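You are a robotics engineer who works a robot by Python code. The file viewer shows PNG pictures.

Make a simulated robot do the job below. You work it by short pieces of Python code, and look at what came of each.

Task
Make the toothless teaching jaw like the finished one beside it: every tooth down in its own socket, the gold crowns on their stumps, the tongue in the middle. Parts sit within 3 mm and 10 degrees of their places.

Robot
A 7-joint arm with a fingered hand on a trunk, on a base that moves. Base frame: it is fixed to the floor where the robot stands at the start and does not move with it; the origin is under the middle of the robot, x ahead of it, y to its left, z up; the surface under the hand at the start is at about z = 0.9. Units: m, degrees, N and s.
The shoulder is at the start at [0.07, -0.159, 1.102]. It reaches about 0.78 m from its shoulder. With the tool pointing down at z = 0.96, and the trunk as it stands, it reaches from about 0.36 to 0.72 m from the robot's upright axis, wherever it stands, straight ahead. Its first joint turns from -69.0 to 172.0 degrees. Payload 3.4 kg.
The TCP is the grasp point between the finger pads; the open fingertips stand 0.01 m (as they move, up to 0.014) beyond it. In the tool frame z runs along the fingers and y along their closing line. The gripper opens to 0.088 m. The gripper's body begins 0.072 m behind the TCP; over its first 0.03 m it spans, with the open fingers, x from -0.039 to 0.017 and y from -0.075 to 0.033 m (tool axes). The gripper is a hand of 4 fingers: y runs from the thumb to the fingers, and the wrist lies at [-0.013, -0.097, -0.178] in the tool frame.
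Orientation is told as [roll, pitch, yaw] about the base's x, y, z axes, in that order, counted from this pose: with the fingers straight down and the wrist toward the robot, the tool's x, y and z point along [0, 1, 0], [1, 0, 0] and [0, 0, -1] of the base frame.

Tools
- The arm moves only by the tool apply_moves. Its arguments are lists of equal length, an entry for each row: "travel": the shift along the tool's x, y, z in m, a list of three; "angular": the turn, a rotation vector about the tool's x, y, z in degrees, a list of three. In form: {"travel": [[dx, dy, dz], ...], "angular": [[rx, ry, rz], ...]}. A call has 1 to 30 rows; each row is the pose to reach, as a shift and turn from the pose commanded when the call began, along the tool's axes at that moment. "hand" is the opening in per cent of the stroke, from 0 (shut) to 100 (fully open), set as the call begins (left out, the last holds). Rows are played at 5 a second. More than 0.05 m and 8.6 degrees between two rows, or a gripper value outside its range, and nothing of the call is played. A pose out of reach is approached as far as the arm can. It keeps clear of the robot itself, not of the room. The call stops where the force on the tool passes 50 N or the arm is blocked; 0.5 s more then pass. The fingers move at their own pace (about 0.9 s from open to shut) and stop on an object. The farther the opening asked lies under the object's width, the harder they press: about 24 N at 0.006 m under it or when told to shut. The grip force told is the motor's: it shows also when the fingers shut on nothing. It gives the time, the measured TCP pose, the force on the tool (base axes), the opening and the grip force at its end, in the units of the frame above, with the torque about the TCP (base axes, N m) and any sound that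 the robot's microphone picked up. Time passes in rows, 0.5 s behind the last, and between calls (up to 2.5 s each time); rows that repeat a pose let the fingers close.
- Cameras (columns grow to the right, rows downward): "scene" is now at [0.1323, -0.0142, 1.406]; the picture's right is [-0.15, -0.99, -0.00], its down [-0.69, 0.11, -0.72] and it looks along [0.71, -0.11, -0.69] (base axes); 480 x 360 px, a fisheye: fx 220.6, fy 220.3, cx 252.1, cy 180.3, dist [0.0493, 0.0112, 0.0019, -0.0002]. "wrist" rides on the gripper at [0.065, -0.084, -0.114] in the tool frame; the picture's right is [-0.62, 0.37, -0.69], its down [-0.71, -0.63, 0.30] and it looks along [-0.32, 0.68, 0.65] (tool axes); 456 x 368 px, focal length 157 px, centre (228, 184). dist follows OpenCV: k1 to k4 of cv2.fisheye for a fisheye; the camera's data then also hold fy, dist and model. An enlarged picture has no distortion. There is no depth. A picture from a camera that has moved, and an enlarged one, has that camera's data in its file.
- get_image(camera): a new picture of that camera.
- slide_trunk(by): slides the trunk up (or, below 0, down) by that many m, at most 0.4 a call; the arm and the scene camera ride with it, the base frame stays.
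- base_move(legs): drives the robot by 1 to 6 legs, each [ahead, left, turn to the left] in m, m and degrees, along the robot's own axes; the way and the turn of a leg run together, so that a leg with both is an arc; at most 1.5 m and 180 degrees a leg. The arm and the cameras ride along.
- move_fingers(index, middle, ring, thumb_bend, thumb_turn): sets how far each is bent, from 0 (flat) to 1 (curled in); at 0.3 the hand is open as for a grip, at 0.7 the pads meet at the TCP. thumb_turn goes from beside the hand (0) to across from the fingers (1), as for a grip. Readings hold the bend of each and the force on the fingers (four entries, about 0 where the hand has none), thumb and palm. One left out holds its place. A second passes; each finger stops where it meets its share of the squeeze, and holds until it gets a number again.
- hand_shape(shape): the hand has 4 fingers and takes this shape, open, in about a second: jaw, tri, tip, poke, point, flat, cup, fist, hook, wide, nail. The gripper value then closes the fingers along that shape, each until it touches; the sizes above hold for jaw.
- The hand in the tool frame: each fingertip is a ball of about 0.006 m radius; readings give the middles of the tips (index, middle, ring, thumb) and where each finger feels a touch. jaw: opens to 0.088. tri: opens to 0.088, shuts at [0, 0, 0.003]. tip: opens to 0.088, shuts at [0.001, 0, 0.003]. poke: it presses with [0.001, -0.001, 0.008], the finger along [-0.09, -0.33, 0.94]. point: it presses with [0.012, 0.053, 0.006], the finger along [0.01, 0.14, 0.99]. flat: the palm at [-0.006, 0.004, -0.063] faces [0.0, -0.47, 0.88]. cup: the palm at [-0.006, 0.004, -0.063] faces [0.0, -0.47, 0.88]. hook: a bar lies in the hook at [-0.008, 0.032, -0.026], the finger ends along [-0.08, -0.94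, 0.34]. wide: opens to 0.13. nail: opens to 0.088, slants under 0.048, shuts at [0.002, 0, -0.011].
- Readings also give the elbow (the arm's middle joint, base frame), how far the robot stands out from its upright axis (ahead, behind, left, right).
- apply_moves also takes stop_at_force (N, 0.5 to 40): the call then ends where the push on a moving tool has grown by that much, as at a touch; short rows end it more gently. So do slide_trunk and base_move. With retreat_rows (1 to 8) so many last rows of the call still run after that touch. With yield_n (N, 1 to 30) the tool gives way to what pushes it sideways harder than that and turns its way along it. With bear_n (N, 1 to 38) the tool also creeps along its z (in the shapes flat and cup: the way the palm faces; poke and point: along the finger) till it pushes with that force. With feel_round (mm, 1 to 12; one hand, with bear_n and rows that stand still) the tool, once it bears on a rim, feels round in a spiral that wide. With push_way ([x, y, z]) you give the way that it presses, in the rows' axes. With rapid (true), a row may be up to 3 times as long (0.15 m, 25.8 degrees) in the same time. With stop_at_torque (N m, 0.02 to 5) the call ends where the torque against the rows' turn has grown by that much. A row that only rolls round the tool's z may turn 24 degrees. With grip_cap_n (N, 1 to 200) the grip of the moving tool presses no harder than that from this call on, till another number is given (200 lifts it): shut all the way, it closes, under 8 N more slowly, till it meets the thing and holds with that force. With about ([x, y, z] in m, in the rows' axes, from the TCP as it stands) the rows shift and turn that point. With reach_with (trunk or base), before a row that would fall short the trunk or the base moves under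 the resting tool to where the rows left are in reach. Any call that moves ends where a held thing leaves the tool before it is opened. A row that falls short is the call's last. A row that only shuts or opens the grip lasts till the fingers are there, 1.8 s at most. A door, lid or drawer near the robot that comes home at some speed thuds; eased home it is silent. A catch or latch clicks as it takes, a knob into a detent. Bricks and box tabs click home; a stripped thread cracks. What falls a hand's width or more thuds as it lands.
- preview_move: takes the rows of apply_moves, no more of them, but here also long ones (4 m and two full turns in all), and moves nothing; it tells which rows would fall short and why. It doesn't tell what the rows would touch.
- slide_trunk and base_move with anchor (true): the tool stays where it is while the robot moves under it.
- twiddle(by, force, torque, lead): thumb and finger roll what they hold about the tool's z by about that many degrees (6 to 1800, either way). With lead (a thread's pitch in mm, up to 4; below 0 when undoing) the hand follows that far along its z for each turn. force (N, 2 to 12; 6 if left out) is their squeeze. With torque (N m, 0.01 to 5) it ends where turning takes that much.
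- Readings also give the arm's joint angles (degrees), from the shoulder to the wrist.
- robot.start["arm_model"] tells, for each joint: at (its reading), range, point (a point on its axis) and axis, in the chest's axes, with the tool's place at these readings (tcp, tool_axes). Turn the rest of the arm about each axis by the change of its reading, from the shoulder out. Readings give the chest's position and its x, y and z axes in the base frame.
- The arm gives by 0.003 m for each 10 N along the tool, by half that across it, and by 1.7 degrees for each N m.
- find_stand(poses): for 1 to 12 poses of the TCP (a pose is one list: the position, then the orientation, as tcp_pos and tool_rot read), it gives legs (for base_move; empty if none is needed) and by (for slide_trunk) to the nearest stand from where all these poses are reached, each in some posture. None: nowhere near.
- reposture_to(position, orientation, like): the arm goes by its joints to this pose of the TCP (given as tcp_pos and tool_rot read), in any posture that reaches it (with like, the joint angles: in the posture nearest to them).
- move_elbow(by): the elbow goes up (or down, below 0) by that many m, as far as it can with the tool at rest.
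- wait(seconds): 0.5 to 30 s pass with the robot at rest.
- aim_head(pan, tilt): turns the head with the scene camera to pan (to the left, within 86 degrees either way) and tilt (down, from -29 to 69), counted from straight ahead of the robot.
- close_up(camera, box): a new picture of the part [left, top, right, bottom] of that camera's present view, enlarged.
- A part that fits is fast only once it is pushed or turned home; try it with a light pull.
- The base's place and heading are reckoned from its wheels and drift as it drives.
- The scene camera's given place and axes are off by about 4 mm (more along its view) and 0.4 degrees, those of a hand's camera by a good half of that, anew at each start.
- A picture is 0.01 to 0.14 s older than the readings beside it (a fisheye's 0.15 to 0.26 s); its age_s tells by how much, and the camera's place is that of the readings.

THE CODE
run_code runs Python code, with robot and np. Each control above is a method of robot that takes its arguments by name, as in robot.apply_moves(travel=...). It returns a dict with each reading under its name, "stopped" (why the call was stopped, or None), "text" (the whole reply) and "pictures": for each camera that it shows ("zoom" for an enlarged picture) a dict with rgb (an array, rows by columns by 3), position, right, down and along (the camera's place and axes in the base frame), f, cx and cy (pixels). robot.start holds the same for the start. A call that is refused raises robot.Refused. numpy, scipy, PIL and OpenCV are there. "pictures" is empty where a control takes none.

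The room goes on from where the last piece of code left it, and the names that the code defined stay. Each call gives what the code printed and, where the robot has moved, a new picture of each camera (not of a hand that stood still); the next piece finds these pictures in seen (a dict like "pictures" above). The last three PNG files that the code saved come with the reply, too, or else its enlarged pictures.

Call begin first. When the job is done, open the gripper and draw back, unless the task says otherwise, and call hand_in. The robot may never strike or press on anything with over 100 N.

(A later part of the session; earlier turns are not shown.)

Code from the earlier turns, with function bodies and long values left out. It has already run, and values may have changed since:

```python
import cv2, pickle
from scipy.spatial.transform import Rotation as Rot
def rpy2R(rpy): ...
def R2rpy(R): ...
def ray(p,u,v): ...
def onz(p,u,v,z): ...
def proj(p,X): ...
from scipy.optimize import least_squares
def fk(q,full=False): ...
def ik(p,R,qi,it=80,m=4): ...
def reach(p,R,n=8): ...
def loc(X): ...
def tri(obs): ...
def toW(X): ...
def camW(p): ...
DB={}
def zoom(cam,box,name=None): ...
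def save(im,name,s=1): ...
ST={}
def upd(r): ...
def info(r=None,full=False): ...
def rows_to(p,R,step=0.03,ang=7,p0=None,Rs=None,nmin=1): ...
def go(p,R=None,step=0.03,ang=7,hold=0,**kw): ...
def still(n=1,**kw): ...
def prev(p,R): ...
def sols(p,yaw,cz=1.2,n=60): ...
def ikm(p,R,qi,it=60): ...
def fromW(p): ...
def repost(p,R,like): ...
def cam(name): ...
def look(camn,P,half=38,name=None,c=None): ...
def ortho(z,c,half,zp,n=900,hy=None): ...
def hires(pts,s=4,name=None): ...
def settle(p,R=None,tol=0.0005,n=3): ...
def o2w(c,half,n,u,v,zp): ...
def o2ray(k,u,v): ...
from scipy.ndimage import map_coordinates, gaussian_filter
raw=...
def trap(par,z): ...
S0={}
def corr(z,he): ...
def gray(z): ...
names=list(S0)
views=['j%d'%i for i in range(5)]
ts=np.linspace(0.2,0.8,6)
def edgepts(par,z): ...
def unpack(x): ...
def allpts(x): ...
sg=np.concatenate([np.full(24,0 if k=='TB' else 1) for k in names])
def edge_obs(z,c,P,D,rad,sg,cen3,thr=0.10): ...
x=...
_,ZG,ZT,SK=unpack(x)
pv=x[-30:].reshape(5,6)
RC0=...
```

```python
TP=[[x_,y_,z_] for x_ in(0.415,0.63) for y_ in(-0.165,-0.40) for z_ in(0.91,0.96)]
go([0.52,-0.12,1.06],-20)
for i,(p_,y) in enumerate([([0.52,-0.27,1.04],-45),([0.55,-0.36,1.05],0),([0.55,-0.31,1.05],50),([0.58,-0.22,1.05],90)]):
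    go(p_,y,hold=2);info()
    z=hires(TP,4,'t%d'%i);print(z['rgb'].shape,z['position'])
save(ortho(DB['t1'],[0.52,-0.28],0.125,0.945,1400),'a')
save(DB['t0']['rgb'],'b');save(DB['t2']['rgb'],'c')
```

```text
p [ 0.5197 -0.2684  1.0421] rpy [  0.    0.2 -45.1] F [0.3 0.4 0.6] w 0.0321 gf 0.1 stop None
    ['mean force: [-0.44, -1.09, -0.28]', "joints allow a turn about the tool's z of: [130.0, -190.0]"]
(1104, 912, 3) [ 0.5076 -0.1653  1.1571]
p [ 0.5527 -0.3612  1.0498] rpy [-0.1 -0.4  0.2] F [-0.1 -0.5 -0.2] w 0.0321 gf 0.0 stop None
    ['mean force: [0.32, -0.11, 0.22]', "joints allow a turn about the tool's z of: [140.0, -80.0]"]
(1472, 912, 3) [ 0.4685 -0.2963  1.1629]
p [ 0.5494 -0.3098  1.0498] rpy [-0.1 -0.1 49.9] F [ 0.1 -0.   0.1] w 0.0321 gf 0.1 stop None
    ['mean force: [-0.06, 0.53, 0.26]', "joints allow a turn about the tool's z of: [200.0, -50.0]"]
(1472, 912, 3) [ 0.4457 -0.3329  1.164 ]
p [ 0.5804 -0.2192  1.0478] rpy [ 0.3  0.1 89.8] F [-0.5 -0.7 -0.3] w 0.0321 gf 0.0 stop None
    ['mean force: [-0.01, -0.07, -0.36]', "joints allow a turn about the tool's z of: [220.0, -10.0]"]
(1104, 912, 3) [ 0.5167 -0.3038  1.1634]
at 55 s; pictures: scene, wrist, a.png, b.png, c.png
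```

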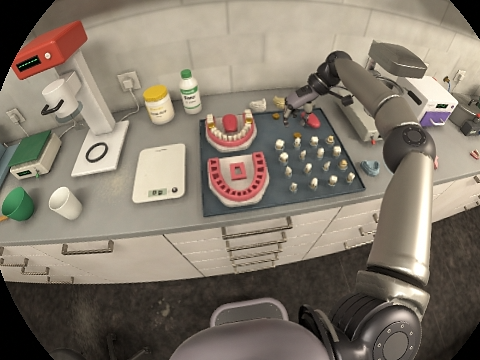

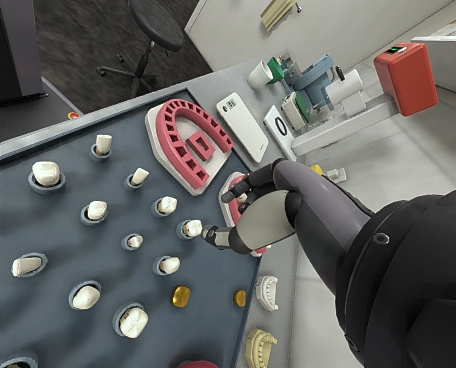

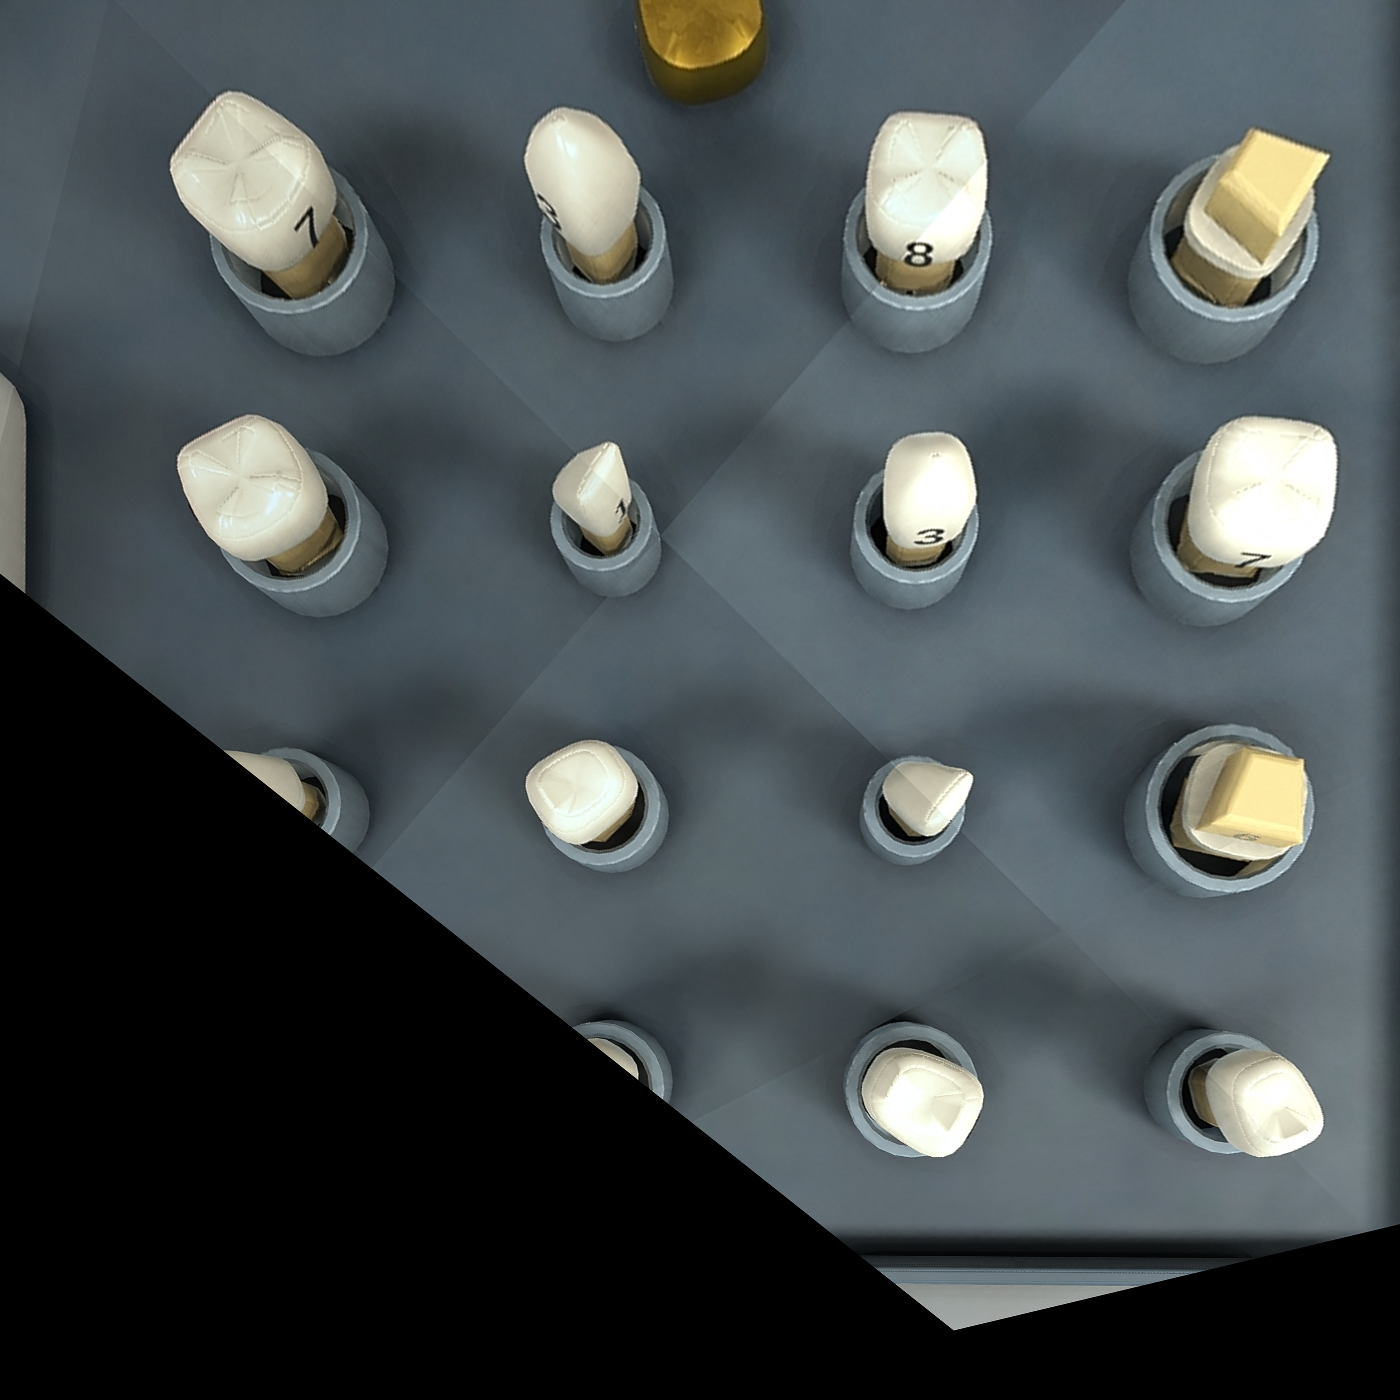

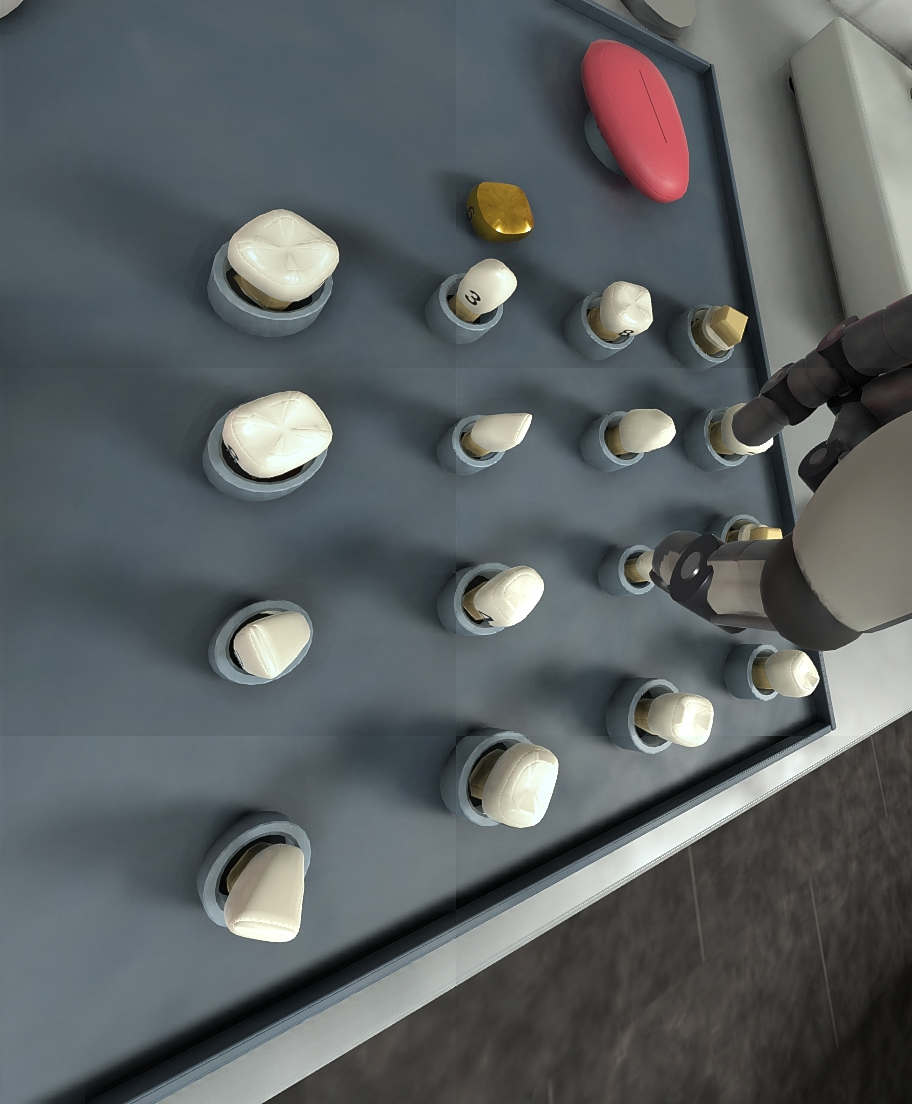

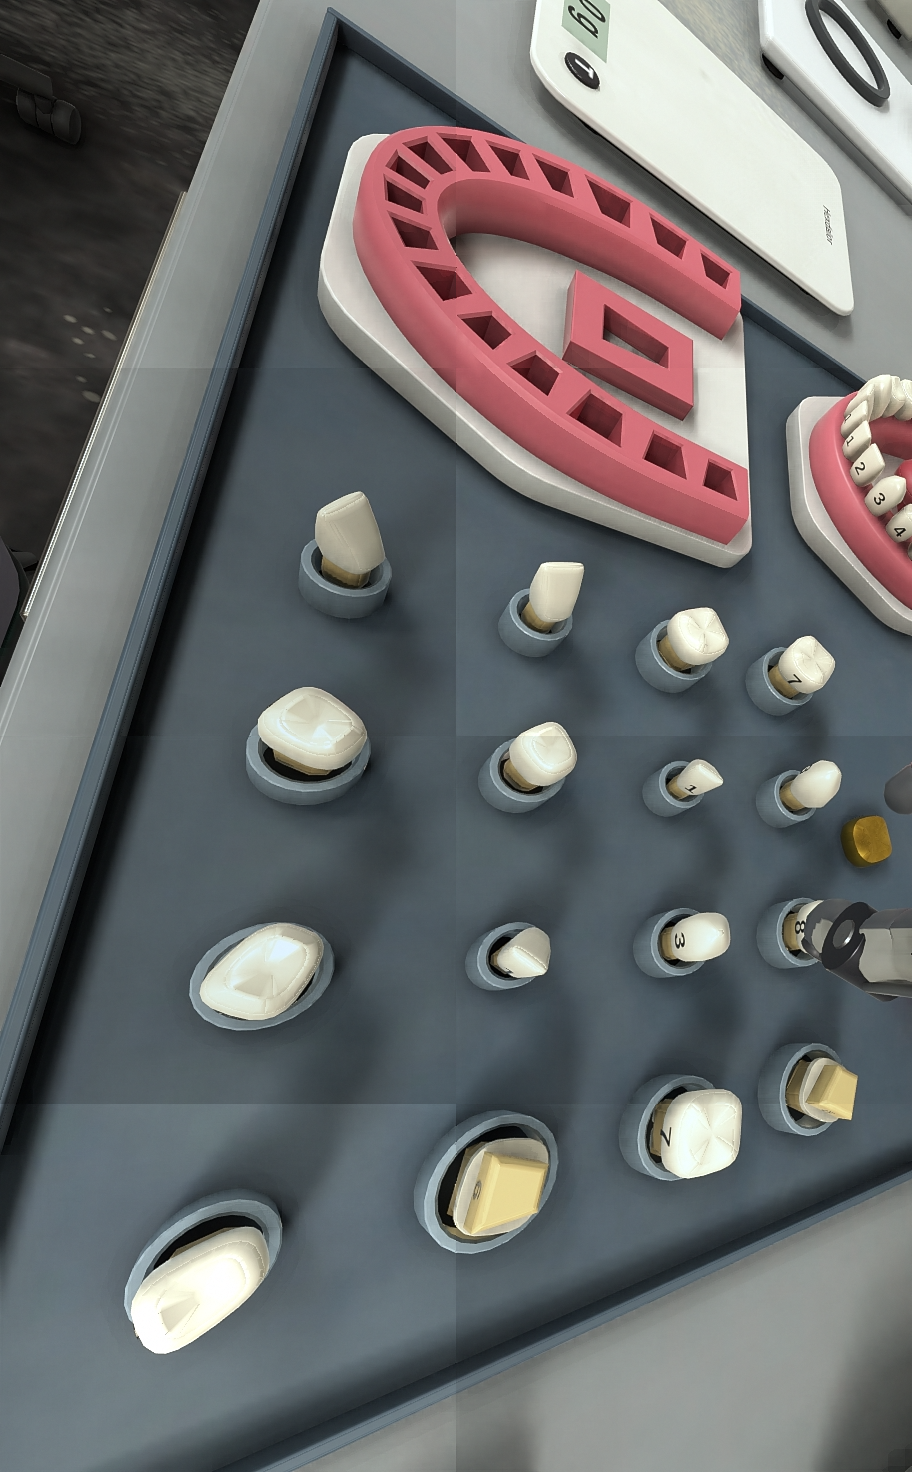

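```python
def oray(k,c,half,n,zp,u,v): return (DB[k],*proj(DB[k],o2w(c,half,n,u,v,zp)))
print('cup A1 rim',tri([(DB['t0'],254,870),(DB['t2'],346,563)]))
print('cup B3 rim',tri([oray('t1',[0.52,-0.28],0.125,1400,0.945,913,806),(DB['t2'],508,956),(DB['t0'],632,569)]))
print('canine C3 tip',tri([oray('t1',[0.52,-0.28],0.125,1400,0.945,937,454),(DB['t0'],671,435)]))
print('molar D1 pit',tri([oray('t1',[0.52,-0.28],0.125,1400,0.945,238,165),(DB['t0'],290,252),(DB['t2'],812,657)]))
print('inc C2 corner',tri([oray('t1',[0.52,-0.28],0.125,1400,0.945,610,443),(DB['t0'],531,415),(DB['t2'],722,781)]))
ims=[ortho(DB[k],[0.52,-0.28],0.125,0.925,800) for k in('t0','t1','t2','t3')]
save(np.vstack([np.hstack(ims[:2]),np.hstack(ims[2:])]),'a')
```

```text
cup A1 rim (array([ 0.4482, -0.1965,  0.9227]), [array([-0.8,  2.7]), array([1.9, 1.1])])
cup B3 rim (array([ 0.5035, -0.3209,  0.9202]), [array([-2.6,  4.1]), array([ 3.4, -1. ]), array([-0.3, -0.5])])
canine C3 tip (array([ 0.5532, -0.3194,  0.9632]), [array([-8.1,  4.3]), array([ 2.3, -6.1])])
molar D1 pit (array([ 0.6128, -0.1987,  0.9474]), [array([-2.7,  1.3]), array([ 0.1, -0.8]), array([1.5, 0.1])])
inc C2 corner (array([ 0.5611, -0.2658,  0.9539]), [array([-0.6,  2.7]), array([-0.4, -0.3]), array([ 1.6, -1. ])])
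at 55 s; pictures: a.png
```

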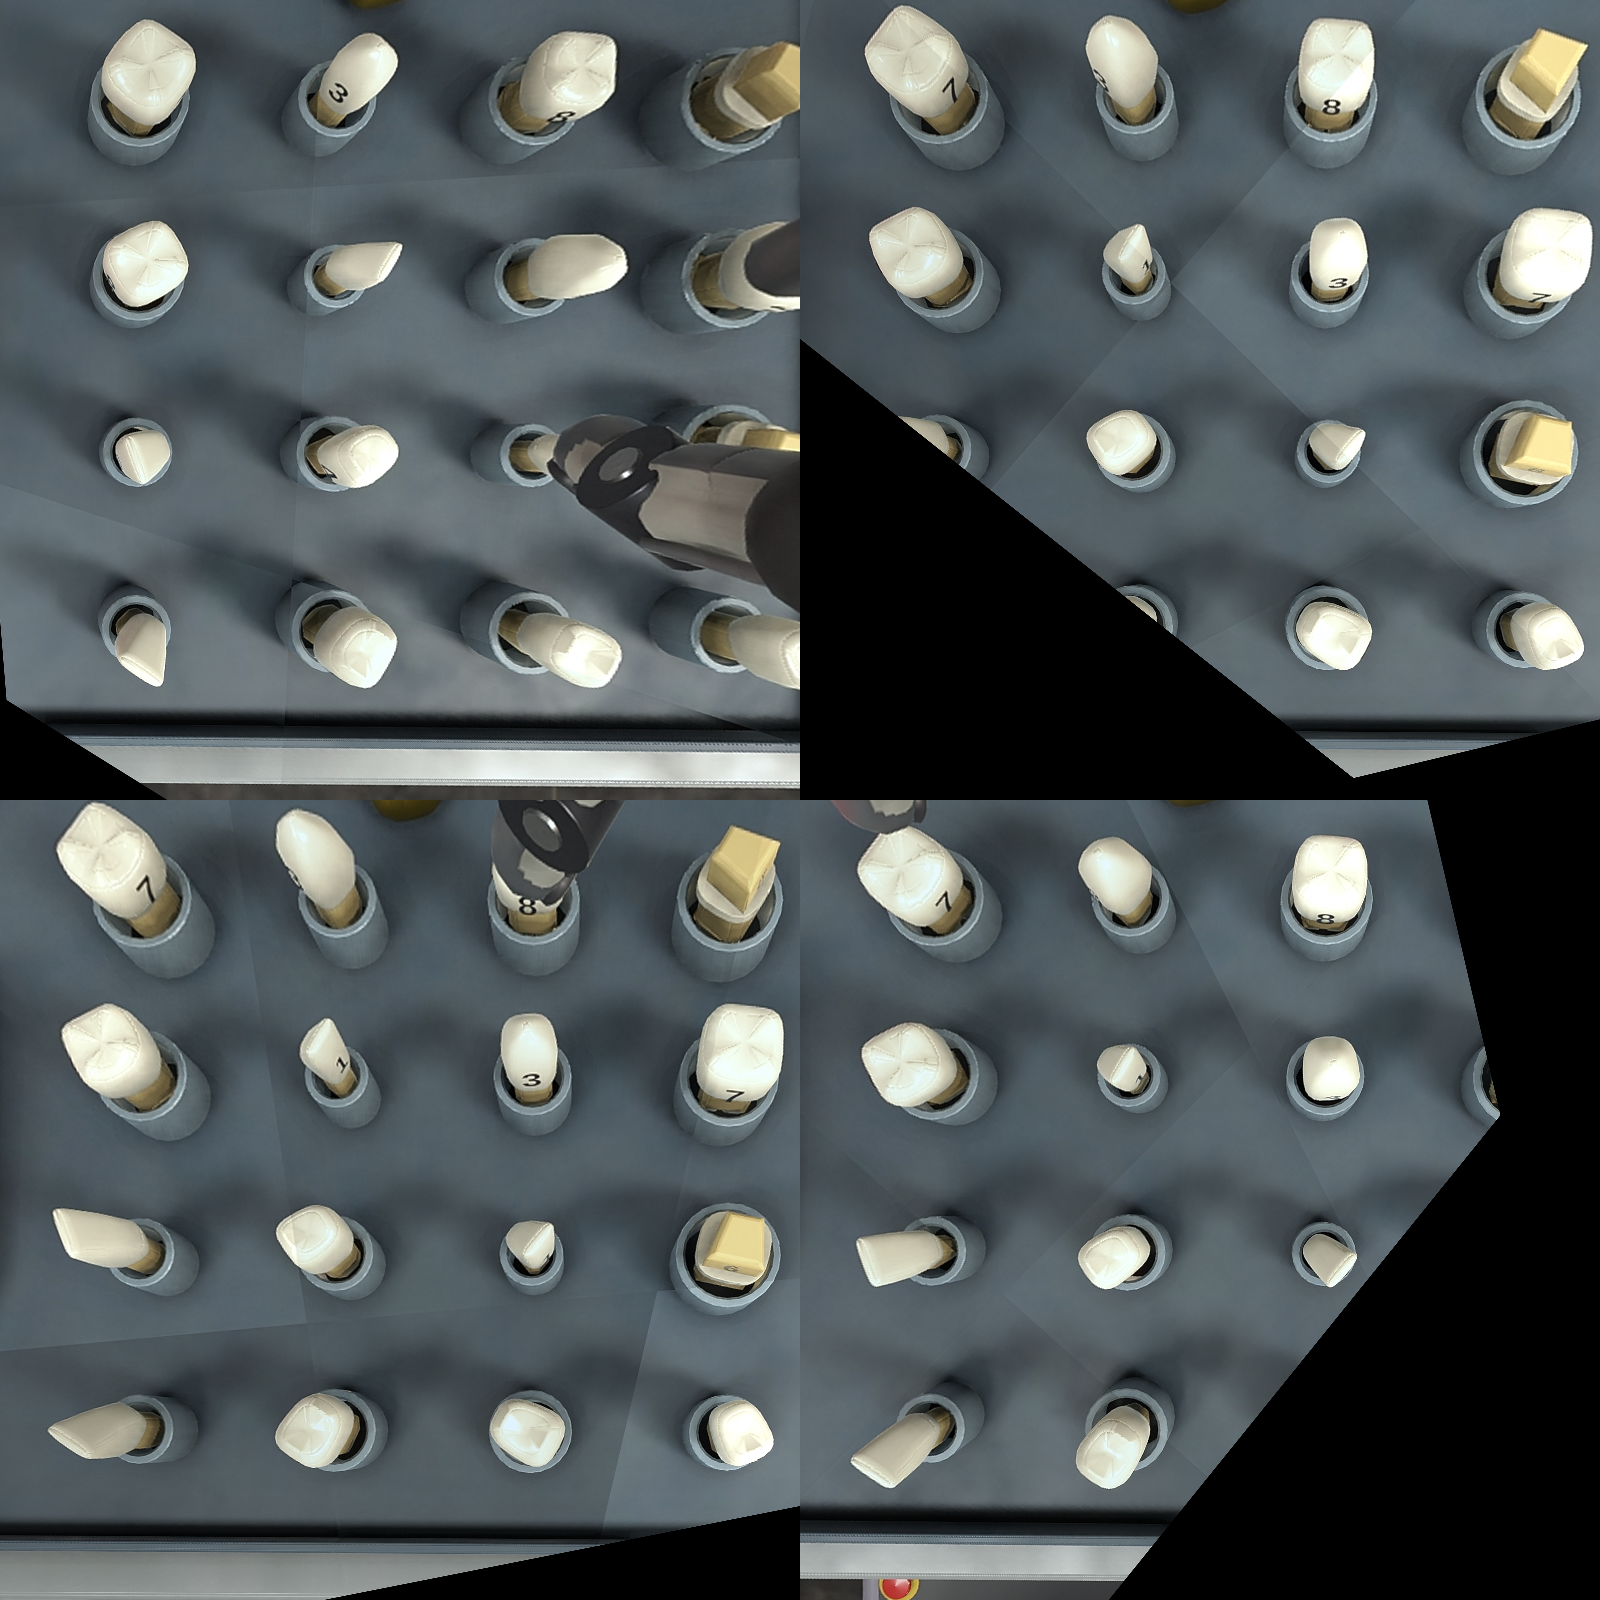

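```python
print('machine corner',onz(DB['t0'],797,90,0.9),onz(DB['t0'],878,330,0.9))
CUP={r_+str(j+1):np.array([x_,y_]) for r_,x_ in zip('ABCD',(0.4488,0.5039,0.559,0.614)) for j,y_ in enumerate((-0.1979,-0.2592,-0.3205,-0.3816))}
NUM=dict(A1=2,A2=5,A3=5,A4=4,B1=2,B2=4,B3=1,B4=6,C1=8,C2=1,C3=3,C4=7,D1=7,D2=3,D3=8,D4=6)
CAMT=np.array([0.0645,-0.0836,-0.1148])
def above(xy,yaw,z=1.012):
    R=rpy2R([0,0,yaw]);o=R@CAMT;return np.array([xy[0]-o[0],xy[1]-o[1],z])
go([0.56,-0.25,1.04],30)
for k,y in [('A1',0),('A2',0),('A3',20),('A4',35),('B4',35),('B3',10),('B2',0),('B1',0),('C1',0),('C2',0),('C3',0),('D3',0),('D2',0),('D1',0)]:
    go(above(CUP[k],y),y,hold=2)
    z=look('wrist',[*CUP[k],0.945],42,'top'+k);print(k,(z['position'][:2]-CUP[k]).round(4),ST['r']['stopped'])
ks=[r_+c_ for r_ in 'DCBA' for c_ in '1234']
def tile(ims,nc): 
    ims=list(ims)+[np.zeros_like(ims[0])]*(-len(ims)%nc);return np.vstack([np.hstack(ims[i:i+nc]) for i in range(0,len(ims),nc)])
save(tile([ortho(DB.get('top'+k,DB['t2']),CUP[k],0.02,0.945,400) for k in ks],4),'a')
```

```text
machine corner [ 0.8599 -0.5529  0.9   ] [ 0.6469 -0.5897  0.9   ]
A1 [-0.0006  0.0016] None
A2 [-0.0015  0.0025] None
A3 [-0.0002 -0.0034] None
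A4 [ 0.0012 -0.0003] None
B4 [-0.001  -0.0001] None
B3 [ 0.0017 -0.0011] None
B2 [0.0009 0.004 ] None
B1 [ 0.0016 -0.0022] None
C1 [-0.0004  0.0027] None
C2 [-0.0009  0.0003] None
C3 [ 0.002  -0.0006] None
D3 [-0.0054 -0.0002] None
D2 [0.0014 0.002 ] None
D1 [-0.0024  0.0013] None
at 74 s; pictures: scene, wrist, a.png
```

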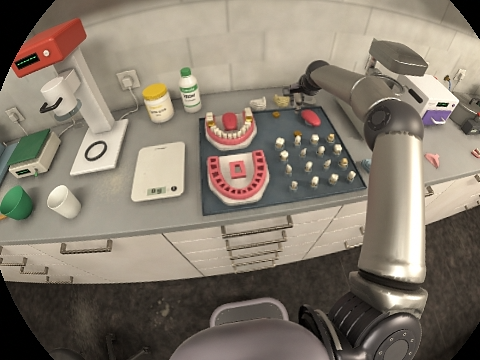

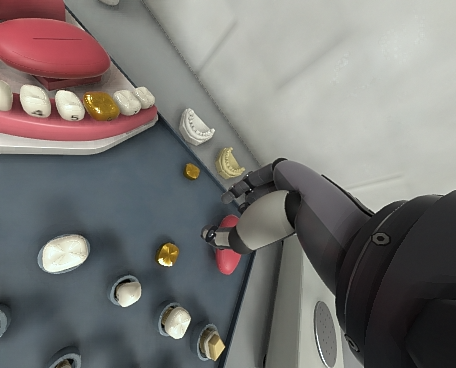

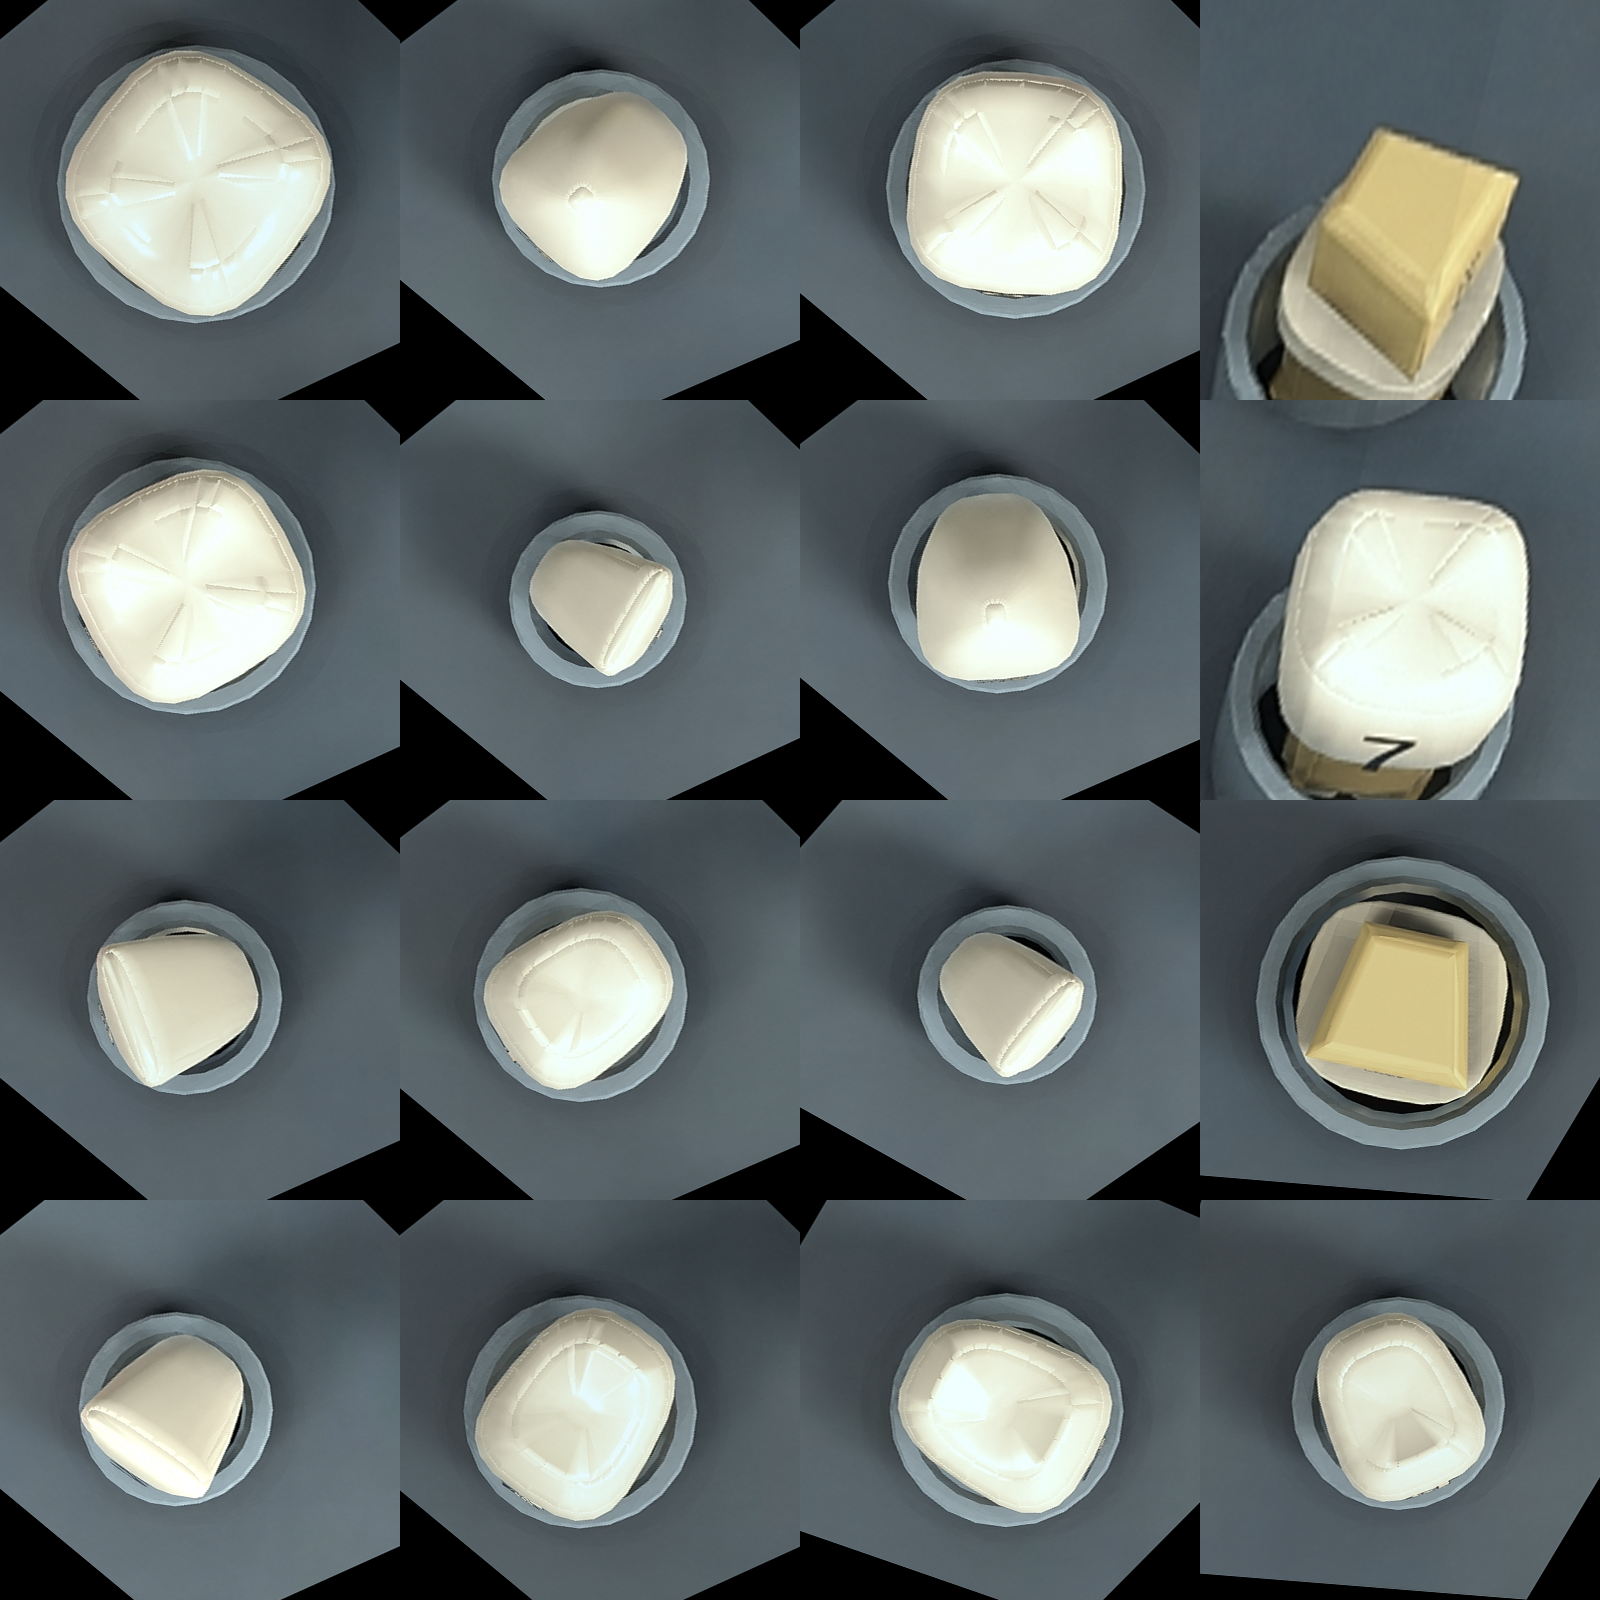

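```python
G=dict(D1=52,D2=-45,D3=-3,C1=-63,C2=59,C3=4,B1=-71,B2=-56,B3=48,B4=-10,A1=-35,A2=-28,A3=62,A4=21)
def toothmask(im,yellow=False):
    f=im.astype(float);m=((f[...,0]-f[...,2]>(45 if yellow else -2))&(f[...,0]>110)).astype(np.uint8)
    m=cv2.morphologyEx(m,cv2.MORPH_OPEN,np.ones((5,5),np.uint8))
    n,l,s,c=cv2.connectedComponentsWithStats(m);j=1+s[1:,4].argmax();m=(l==j).astype(np.uint8)
    ct=max(cv2.findContours(m,cv2.RETR_EXTERNAL,cv2.CHAIN_APPROX_NONE)[0],key=len);return cv2.convexHull(ct)[:,0].astype(float)
def symfit(P,g):
    best=None;A=np.radians(np.arange(5,176,5.))
    for th in np.arange(g-18,g+18,0.25):
        t=np.radians(th);hp=(P@np.array([np.cos(t+A),np.sin(t+A)])).max(0);hm=(P@np.array([np.cos(t-A),np.sin(t-A)])).max(0)
        d=hp-hm;o=(d@np.sin(A))/(np.sin(A)@np.sin(A))/2;e=np.std(d-2*o*np.sin(A))
        if best is None or e<best[0]: best=(e,th,o)
    e,th,o=best;t=np.radians(th);ev=np.array([np.cos(t),np.sin(t)]);nv=np.array([-ev[1],ev[0]]);a=P@ev;b=P@nv
    return th,ev*(a.max()+a.min())/2+nv*o,np.ptp(a),np.ptp(b),e
TO={}
for k,g in G.items():
    im=ortho(DB['top'+k],CUP[k],0.02,0.942,400);Hh=toothmask(im,k=='B4')
    P=np.array([o2w(CUP[k],0.02,400,u,v,0)[:2] for u,v in Hh]);th,c,d,w,e=symfit(P,g)
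    TO[k]=dict(th=th,c=c,d=d,w=w);print(k,NUM[k],th,(c*1e3).round(1),((c-CUP[k])*1e3).round(1),'depth %.1f width %.1f err %.2f'%(d*1e3,w*1e3,e*1e3))
def side(z,c,az=None,hw=0.02,z0=0.9,z1=0.97,sc=8000):
    if az is None: d=np.asarray(c[:2])-z['position'][:2];az=np.degrees(np.arctan2(d[1],d[0]))-90
    e=np.array([np.cos(np.radians(az)),np.sin(np.radians(az))]);s=np.arange(-hw,hw,1/sc);h=np.arange(z1,z0,-1/sc)
    X=np.stack([c[0]+e[0]*s[None]+0*h[:,None],c[1]+e[1]*s[None]+0*h[:,None],h[:,None]+0*s[None]],-1)
    uv=proj(z,X).astype(np.float32);im=cv2.remap(z['rgb'],uv[...,0]-0.5,uv[...,1]-0.5,cv2.INTER_CUBIC)
    for zz in np.arange(np.ceil(z0*200)/200,z1,0.005):
        v=int((z1-zz)*sc);big=round(zz*1000)%10==0;cv2.line(im,(0,v),(18 if big else 8,v),(255,255,0),1)
        if big: cv2.putText(im,'%d'%round(zz*1000),(20,v+4),0,0.4,(255,255,0))
    for ss in np.arange(-0.05,0.0501,0.005):
        u=int((ss+hw)*sc);cv2.line(im,(u,0),(u,22 if abs(ss)<1e-6 else 8),(255,255,0),1)
    return im
go([0.55,-0.2,1.04],0);go([0.46,-0.14,1.005],-35,hold=2);info()
c=cam('wrist');print(c['position'])
ims=[]
for k in ['C2','B3','C3','A3','D3','B4','A1','D1','D4','A4']:
    z=look('wrist',[*CUP[k],0.935],38,'side'+k,c);ims.append(side(z,CUP[k]))
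save(tile(ims,5),'a')
```

```text
D1 7 53.0 [ 616.  -197.6] [2.  0.3] depth 24.4 width 24.3 err 0.04
D2 3 -44.0 [ 616.  -259.1] [2.  0.1] depth 19.0 width 16.6 err 0.15
D3 8 -4.75 [ 615.8 -322.1] [ 1.8 -1.6] depth 22.6 width 21.8 err 0.03
C1 8 -61.5 [ 560.6 -196.6] [1.6 1.3] depth 22.5 width 21.5 err 0.04
C2 1 60.0 [ 559.1 -259. ] [0.1 0.2] depth 14.0 width 12.6 err 0.05
C3 3 4.5 [ 560.2 -320.1] [1.2 0.4] depth 19.0 width 16.7 err 0.10
B1 2 -70.5 [ 504.  -195.7] [0.1 2.2] depth 15.9 width 15.2 err 0.08
B2 4 -56.0 [ 504.3 -257.3] [0.4 1.9] depth 18.9 width 15.5 err 0.05
B3 1 48.75 [ 504.2 -321.1] [ 0.3 -0.6] depth 14.2 width 12.7 err 0.04
B4 6 -12.0 [ 503.6 -381.8] [-0.3 -0.2] depth 14.8 width 16.8 err 0.06
A1 2 -35.25 [ 447.8 -195.2] [-1.   2.7] depth 15.4 width 15.1 err 0.14
A2 5 -34.25 [ 447.6 -257.2] [-1.2  2. ] depth 21.1 width 17.3 err 0.03
A3 5 62.25 [ 447.7 -320.8] [-1.1 -0.3] depth 21.2 width 17.4 err 0.05
A4 4 23.5 [ 448.1 -381.3] [-0.7  0.3] depth 18.8 width 15.4 err 0.05
p [ 0.4584 -0.1383  1.0048] rpy [  0.3   0.4 -34.8] F [-0.5 -0.9 -0.2] w 0.0321 gf 0.0 stop None
    ['mean force: [-0.27, -0.13, 0.1]', "joints allow a turn about the tool's z of: [150.0, -60.0]"]
[ 0.4269 -0.0398  1.1197]
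at 79 s; pictures: scene, wrist, a.png
```

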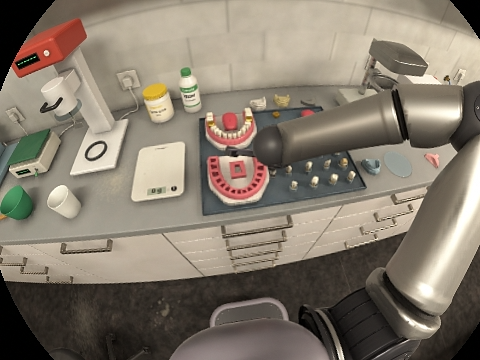

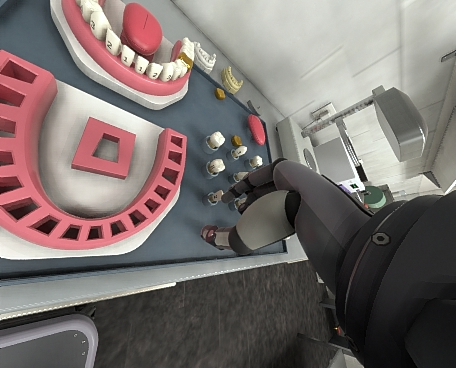

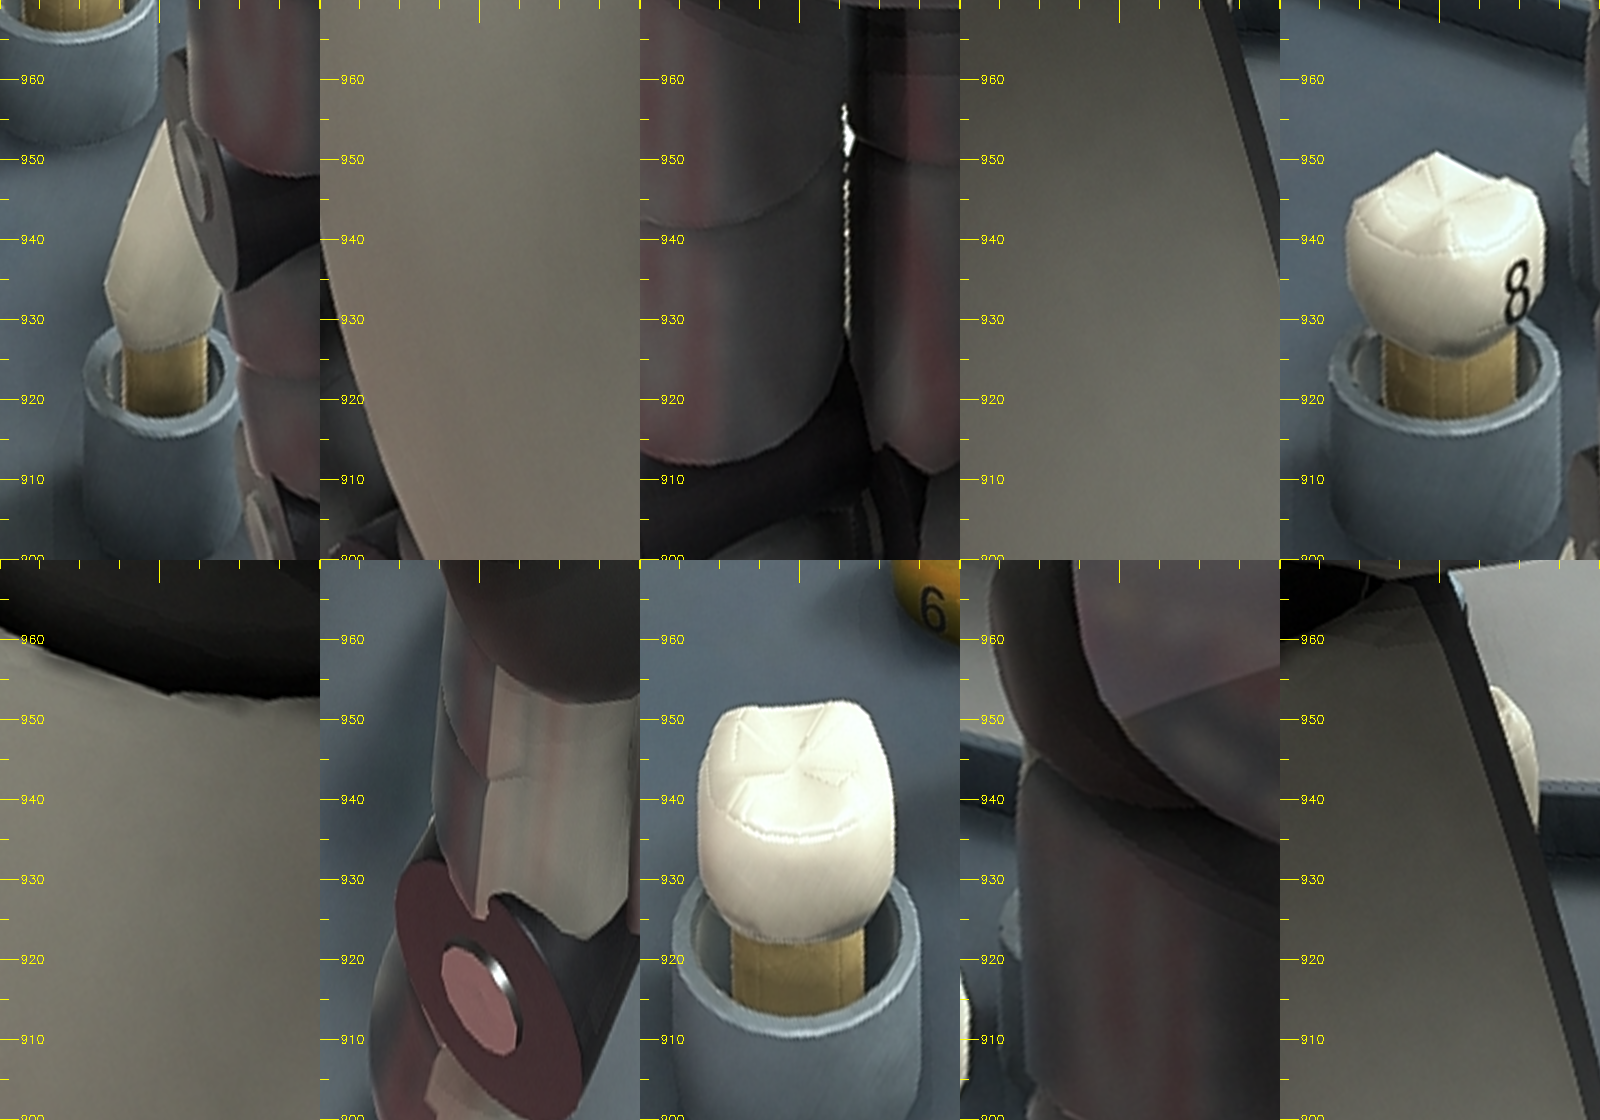

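```python
go([0.44,-0.07,1.005],-80,hold=2);info()
c=cam('wrist');print(c['position'])
ims=[]
for k in ['C2','B3','C3','A3','D3','B4','A2','D1','D4','A4']:
    z=look('wrist',[*CUP[k],0.935],38,'side'+k,c);ims.append(side(z,TO[k]['c'] if k in TO else CUP[k]))
save(tile(ims,5),'a')
```

```text
p [ 0.4403 -0.0727  1.0043] rpy [ -0.1  -0.1 -79.7] F [-0.1 -0.   0.1] w 0.0321 gf 0.0 stop None
    ['mean force: [0.06, 0.43, 0.22]', "joints allow a turn about the tool's z of: [80.0, -110.0]"]
[0.4889 0.0215 1.1186]
at 81 s; pictures: scene, wrist, a.png
```

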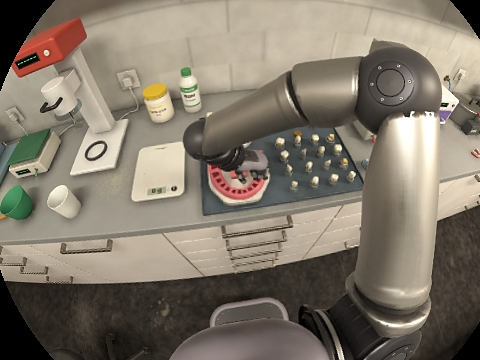

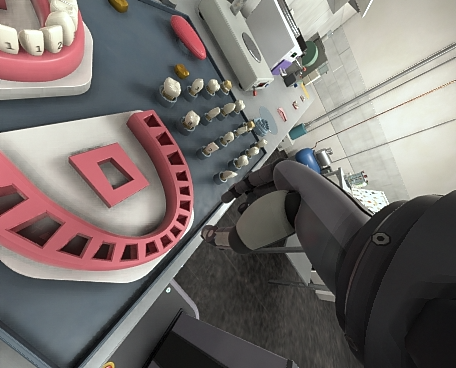

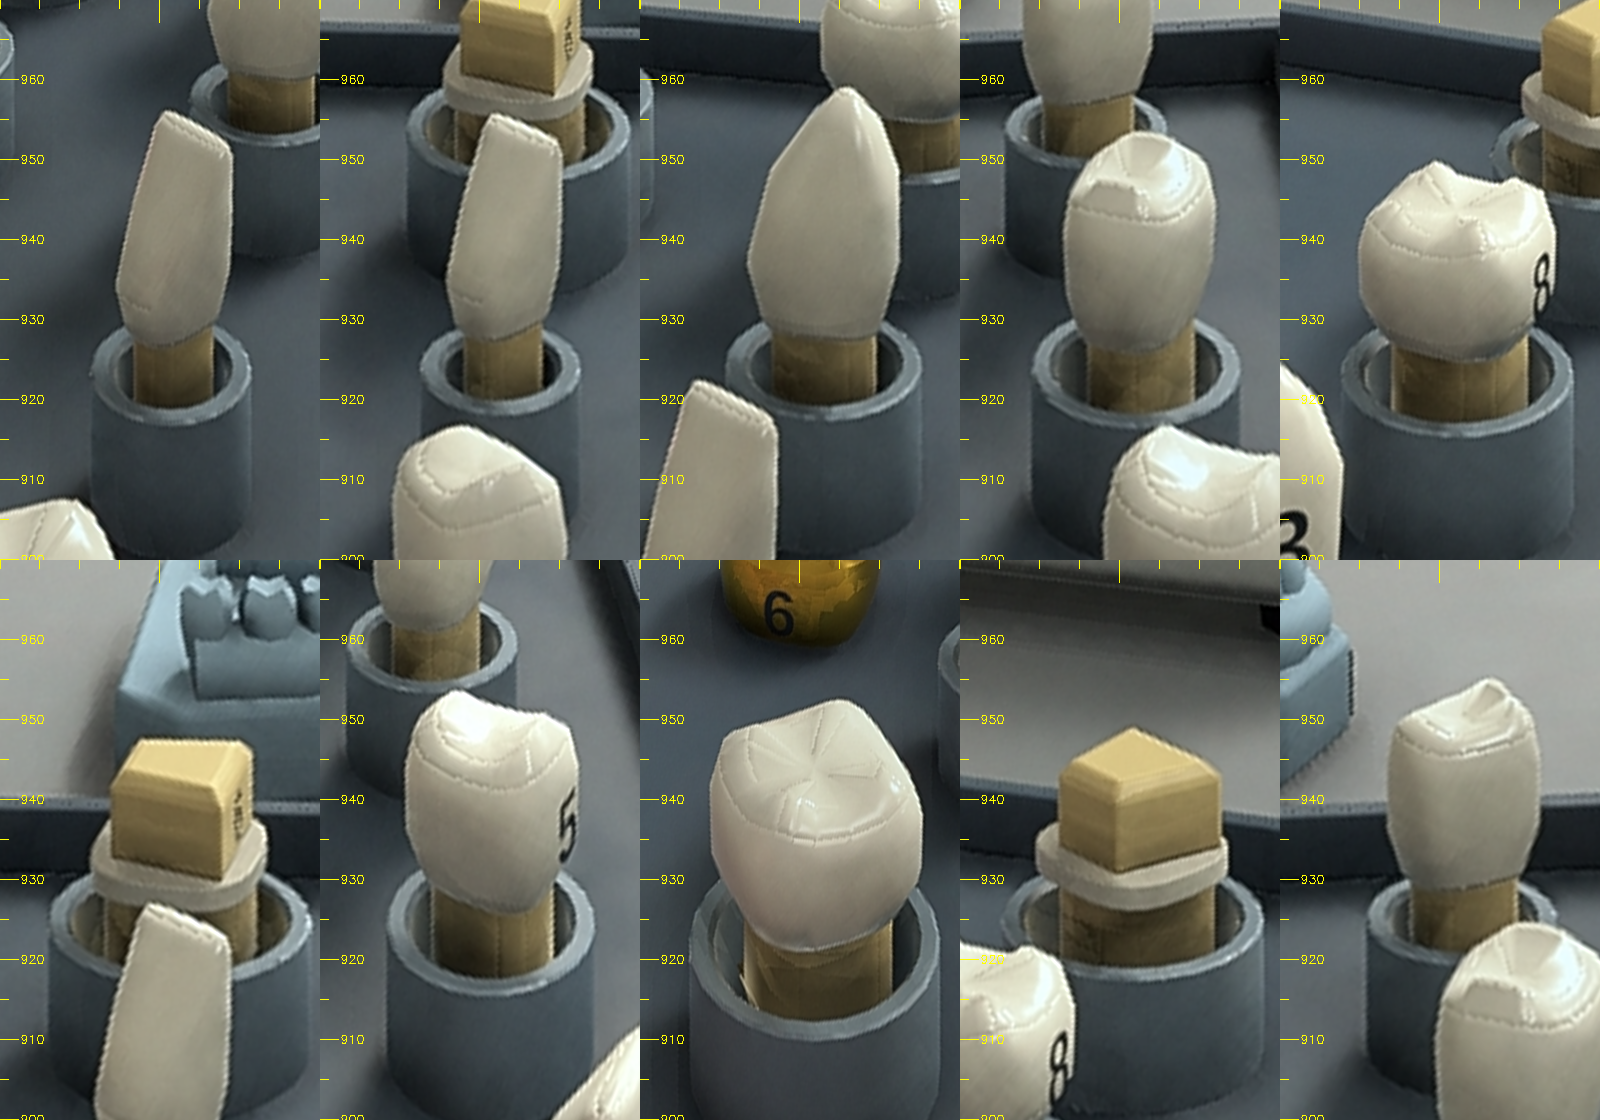

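```python
def info(r=None,full=False):
    r=r or ST['r']
    print('p',(ST['p']*1e3).round(1),'rpy',R2rpy(ST['R']).round(1),'F',ST['F'].round(1),'w',r['grip_width'],'gf',r['grip_force'],'stop',r['stopped'])
    extra=[l for l in r['text'].split('\n') if l.split(':')[0] not in ('t','tcp_pos','tool_rot','wrist_force','moment','grip_width','grip_force','shape','bend','finger forces','fingertips','joint angles','elbow','trunk travel left (down, up)','robot x, y, heading','stands out','chest position','chest axes','head pan, tilt',"joints allow a turn about the tool's z of")]
    if extra: print('   ',extra)
    if full: print('   q',r['joint angles'],'tips',r['fingertips'][0],r['fingertips'][3],'ff',r['finger forces'],'trunk',r['trunk travel left (down, up)'][1])
go([0.53,-0.062,1.0],0);go([0.53,-0.062,0.962],0,hold=1);info(full=True)
go([0.53,-0.062,0.956],0,hold=1);info(full=True)
go([0.53,-0.062,0.944],0,step=0.001,stop_at_force=2);info(full=True)
upd(robot.wait(seconds=1));info(full=True)
def mark(z,pts,col=(0,255,0),im=None,s=1,r=3):
    im=z['rgb'].copy() if im is None else im
    for uv in np.atleast_2d(proj(z,np.array(pts))): cv2.circle(im,tuple(np.round((uv*s-0.5)*16).astype(int)),int(r*16),col,1,cv2.LINE_AA,4)
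    return im
def tipsW(r=None):
    r=r or ST['r'];return np.array([ST['p']+ST['R']@np.array(r['fingertips'][i]) for i in(0,3)])
z=look('wrist',ST['p'],45);im=cv2.resize(z['rgb'],None,fx=2,fy=2,interpolation=cv2.INTER_CUBIC)
for t in tipsW(): mark(z,[t],im=im,s=2,r=2*z['f']*0.006/np.linalg.norm(t-z['position']))
save(im,'a')
z=look('scene',ST['p'],20);im=cv2.resize(z['rgb'],None,fx=2,fy=2,interpolation=cv2.INTER_CUBIC)
for t in tipsW(): mark(z,[t],im=im,s=2,r=2*z['f']*0.006/np.linalg.norm(t-z['position']))
save(im,'b')
```

```text
p [528.4 -60.2 961.2] rpy [ 0.4 -0.2  0.2] F [-0.  -0.7  0. ] w 0.0321 gf 0.1 stop None
   q [131.2, 24.8, 36.7, 111.1, -109.7, -40.8, 93.4] tips [-0.0003, 0.0209, 0.0036] [0.0002, -0.0222, 0.0017] ff [0.0, 0.0, 0.0, 0.1, 0.0, 0.0] trunk 0.061
p [530.2 -61.8 955.9] rpy [-0.2  0.2  0.2] F [0.2 0.1 1. ] w 0.0321 gf 0.1 stop None
   q [130.5, 24.4, 36.4, 110.6, -110.2, -40.7, 93.6] tips [-0.0003, 0.0209, 0.0036] [0.0002, -0.0222, 0.0017] ff [0.0, 0.0, 0.0, 0.0, 0.1, 0.0] trunk 0.061
p [530.1 -63.5 945.7] rpy [ 0.   0.1 -0.3] F [-0.8  0.1  0.3] w 0.0321 gf 0.1 stop None
    ['touch: [[0.0039, 0.0228, 0.011], -, -, -]']
   q [128.4, 24.7, 36.7, 110.4, -112.8, -41.3, 95.6] tips [-0.0003, 0.0209, 0.0036] [0.0002, -0.0222, 0.0017] ff [0.8, 0.1, 0.1, 0.0, 0.0, 0.0] trunk 0.061
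p [529.9 -63.3 945.7] rpy [ 0.   0.  -0.3] F [-0.1 -0.6  1.2] w 0.0318 gf 0.1 stop None
    ['mean force: [0.19, 0.27, 1.04]', 'touch: [[0.002, 0.0232, 0.011], -, -, -]']
   q [128.4, 24.7, 36.7, 110.4, -113.0, -41.3, 95.7] tips [-0.0003, 0.0209, 0.0036] [0.0002, -0.0222, 0.0017] ff [1.3, 0.1, 0.0, 0.0, 0.0, 0.0] trunk 0.061
at 90 s; pictures: scene, wrist, a.png, b.png
```

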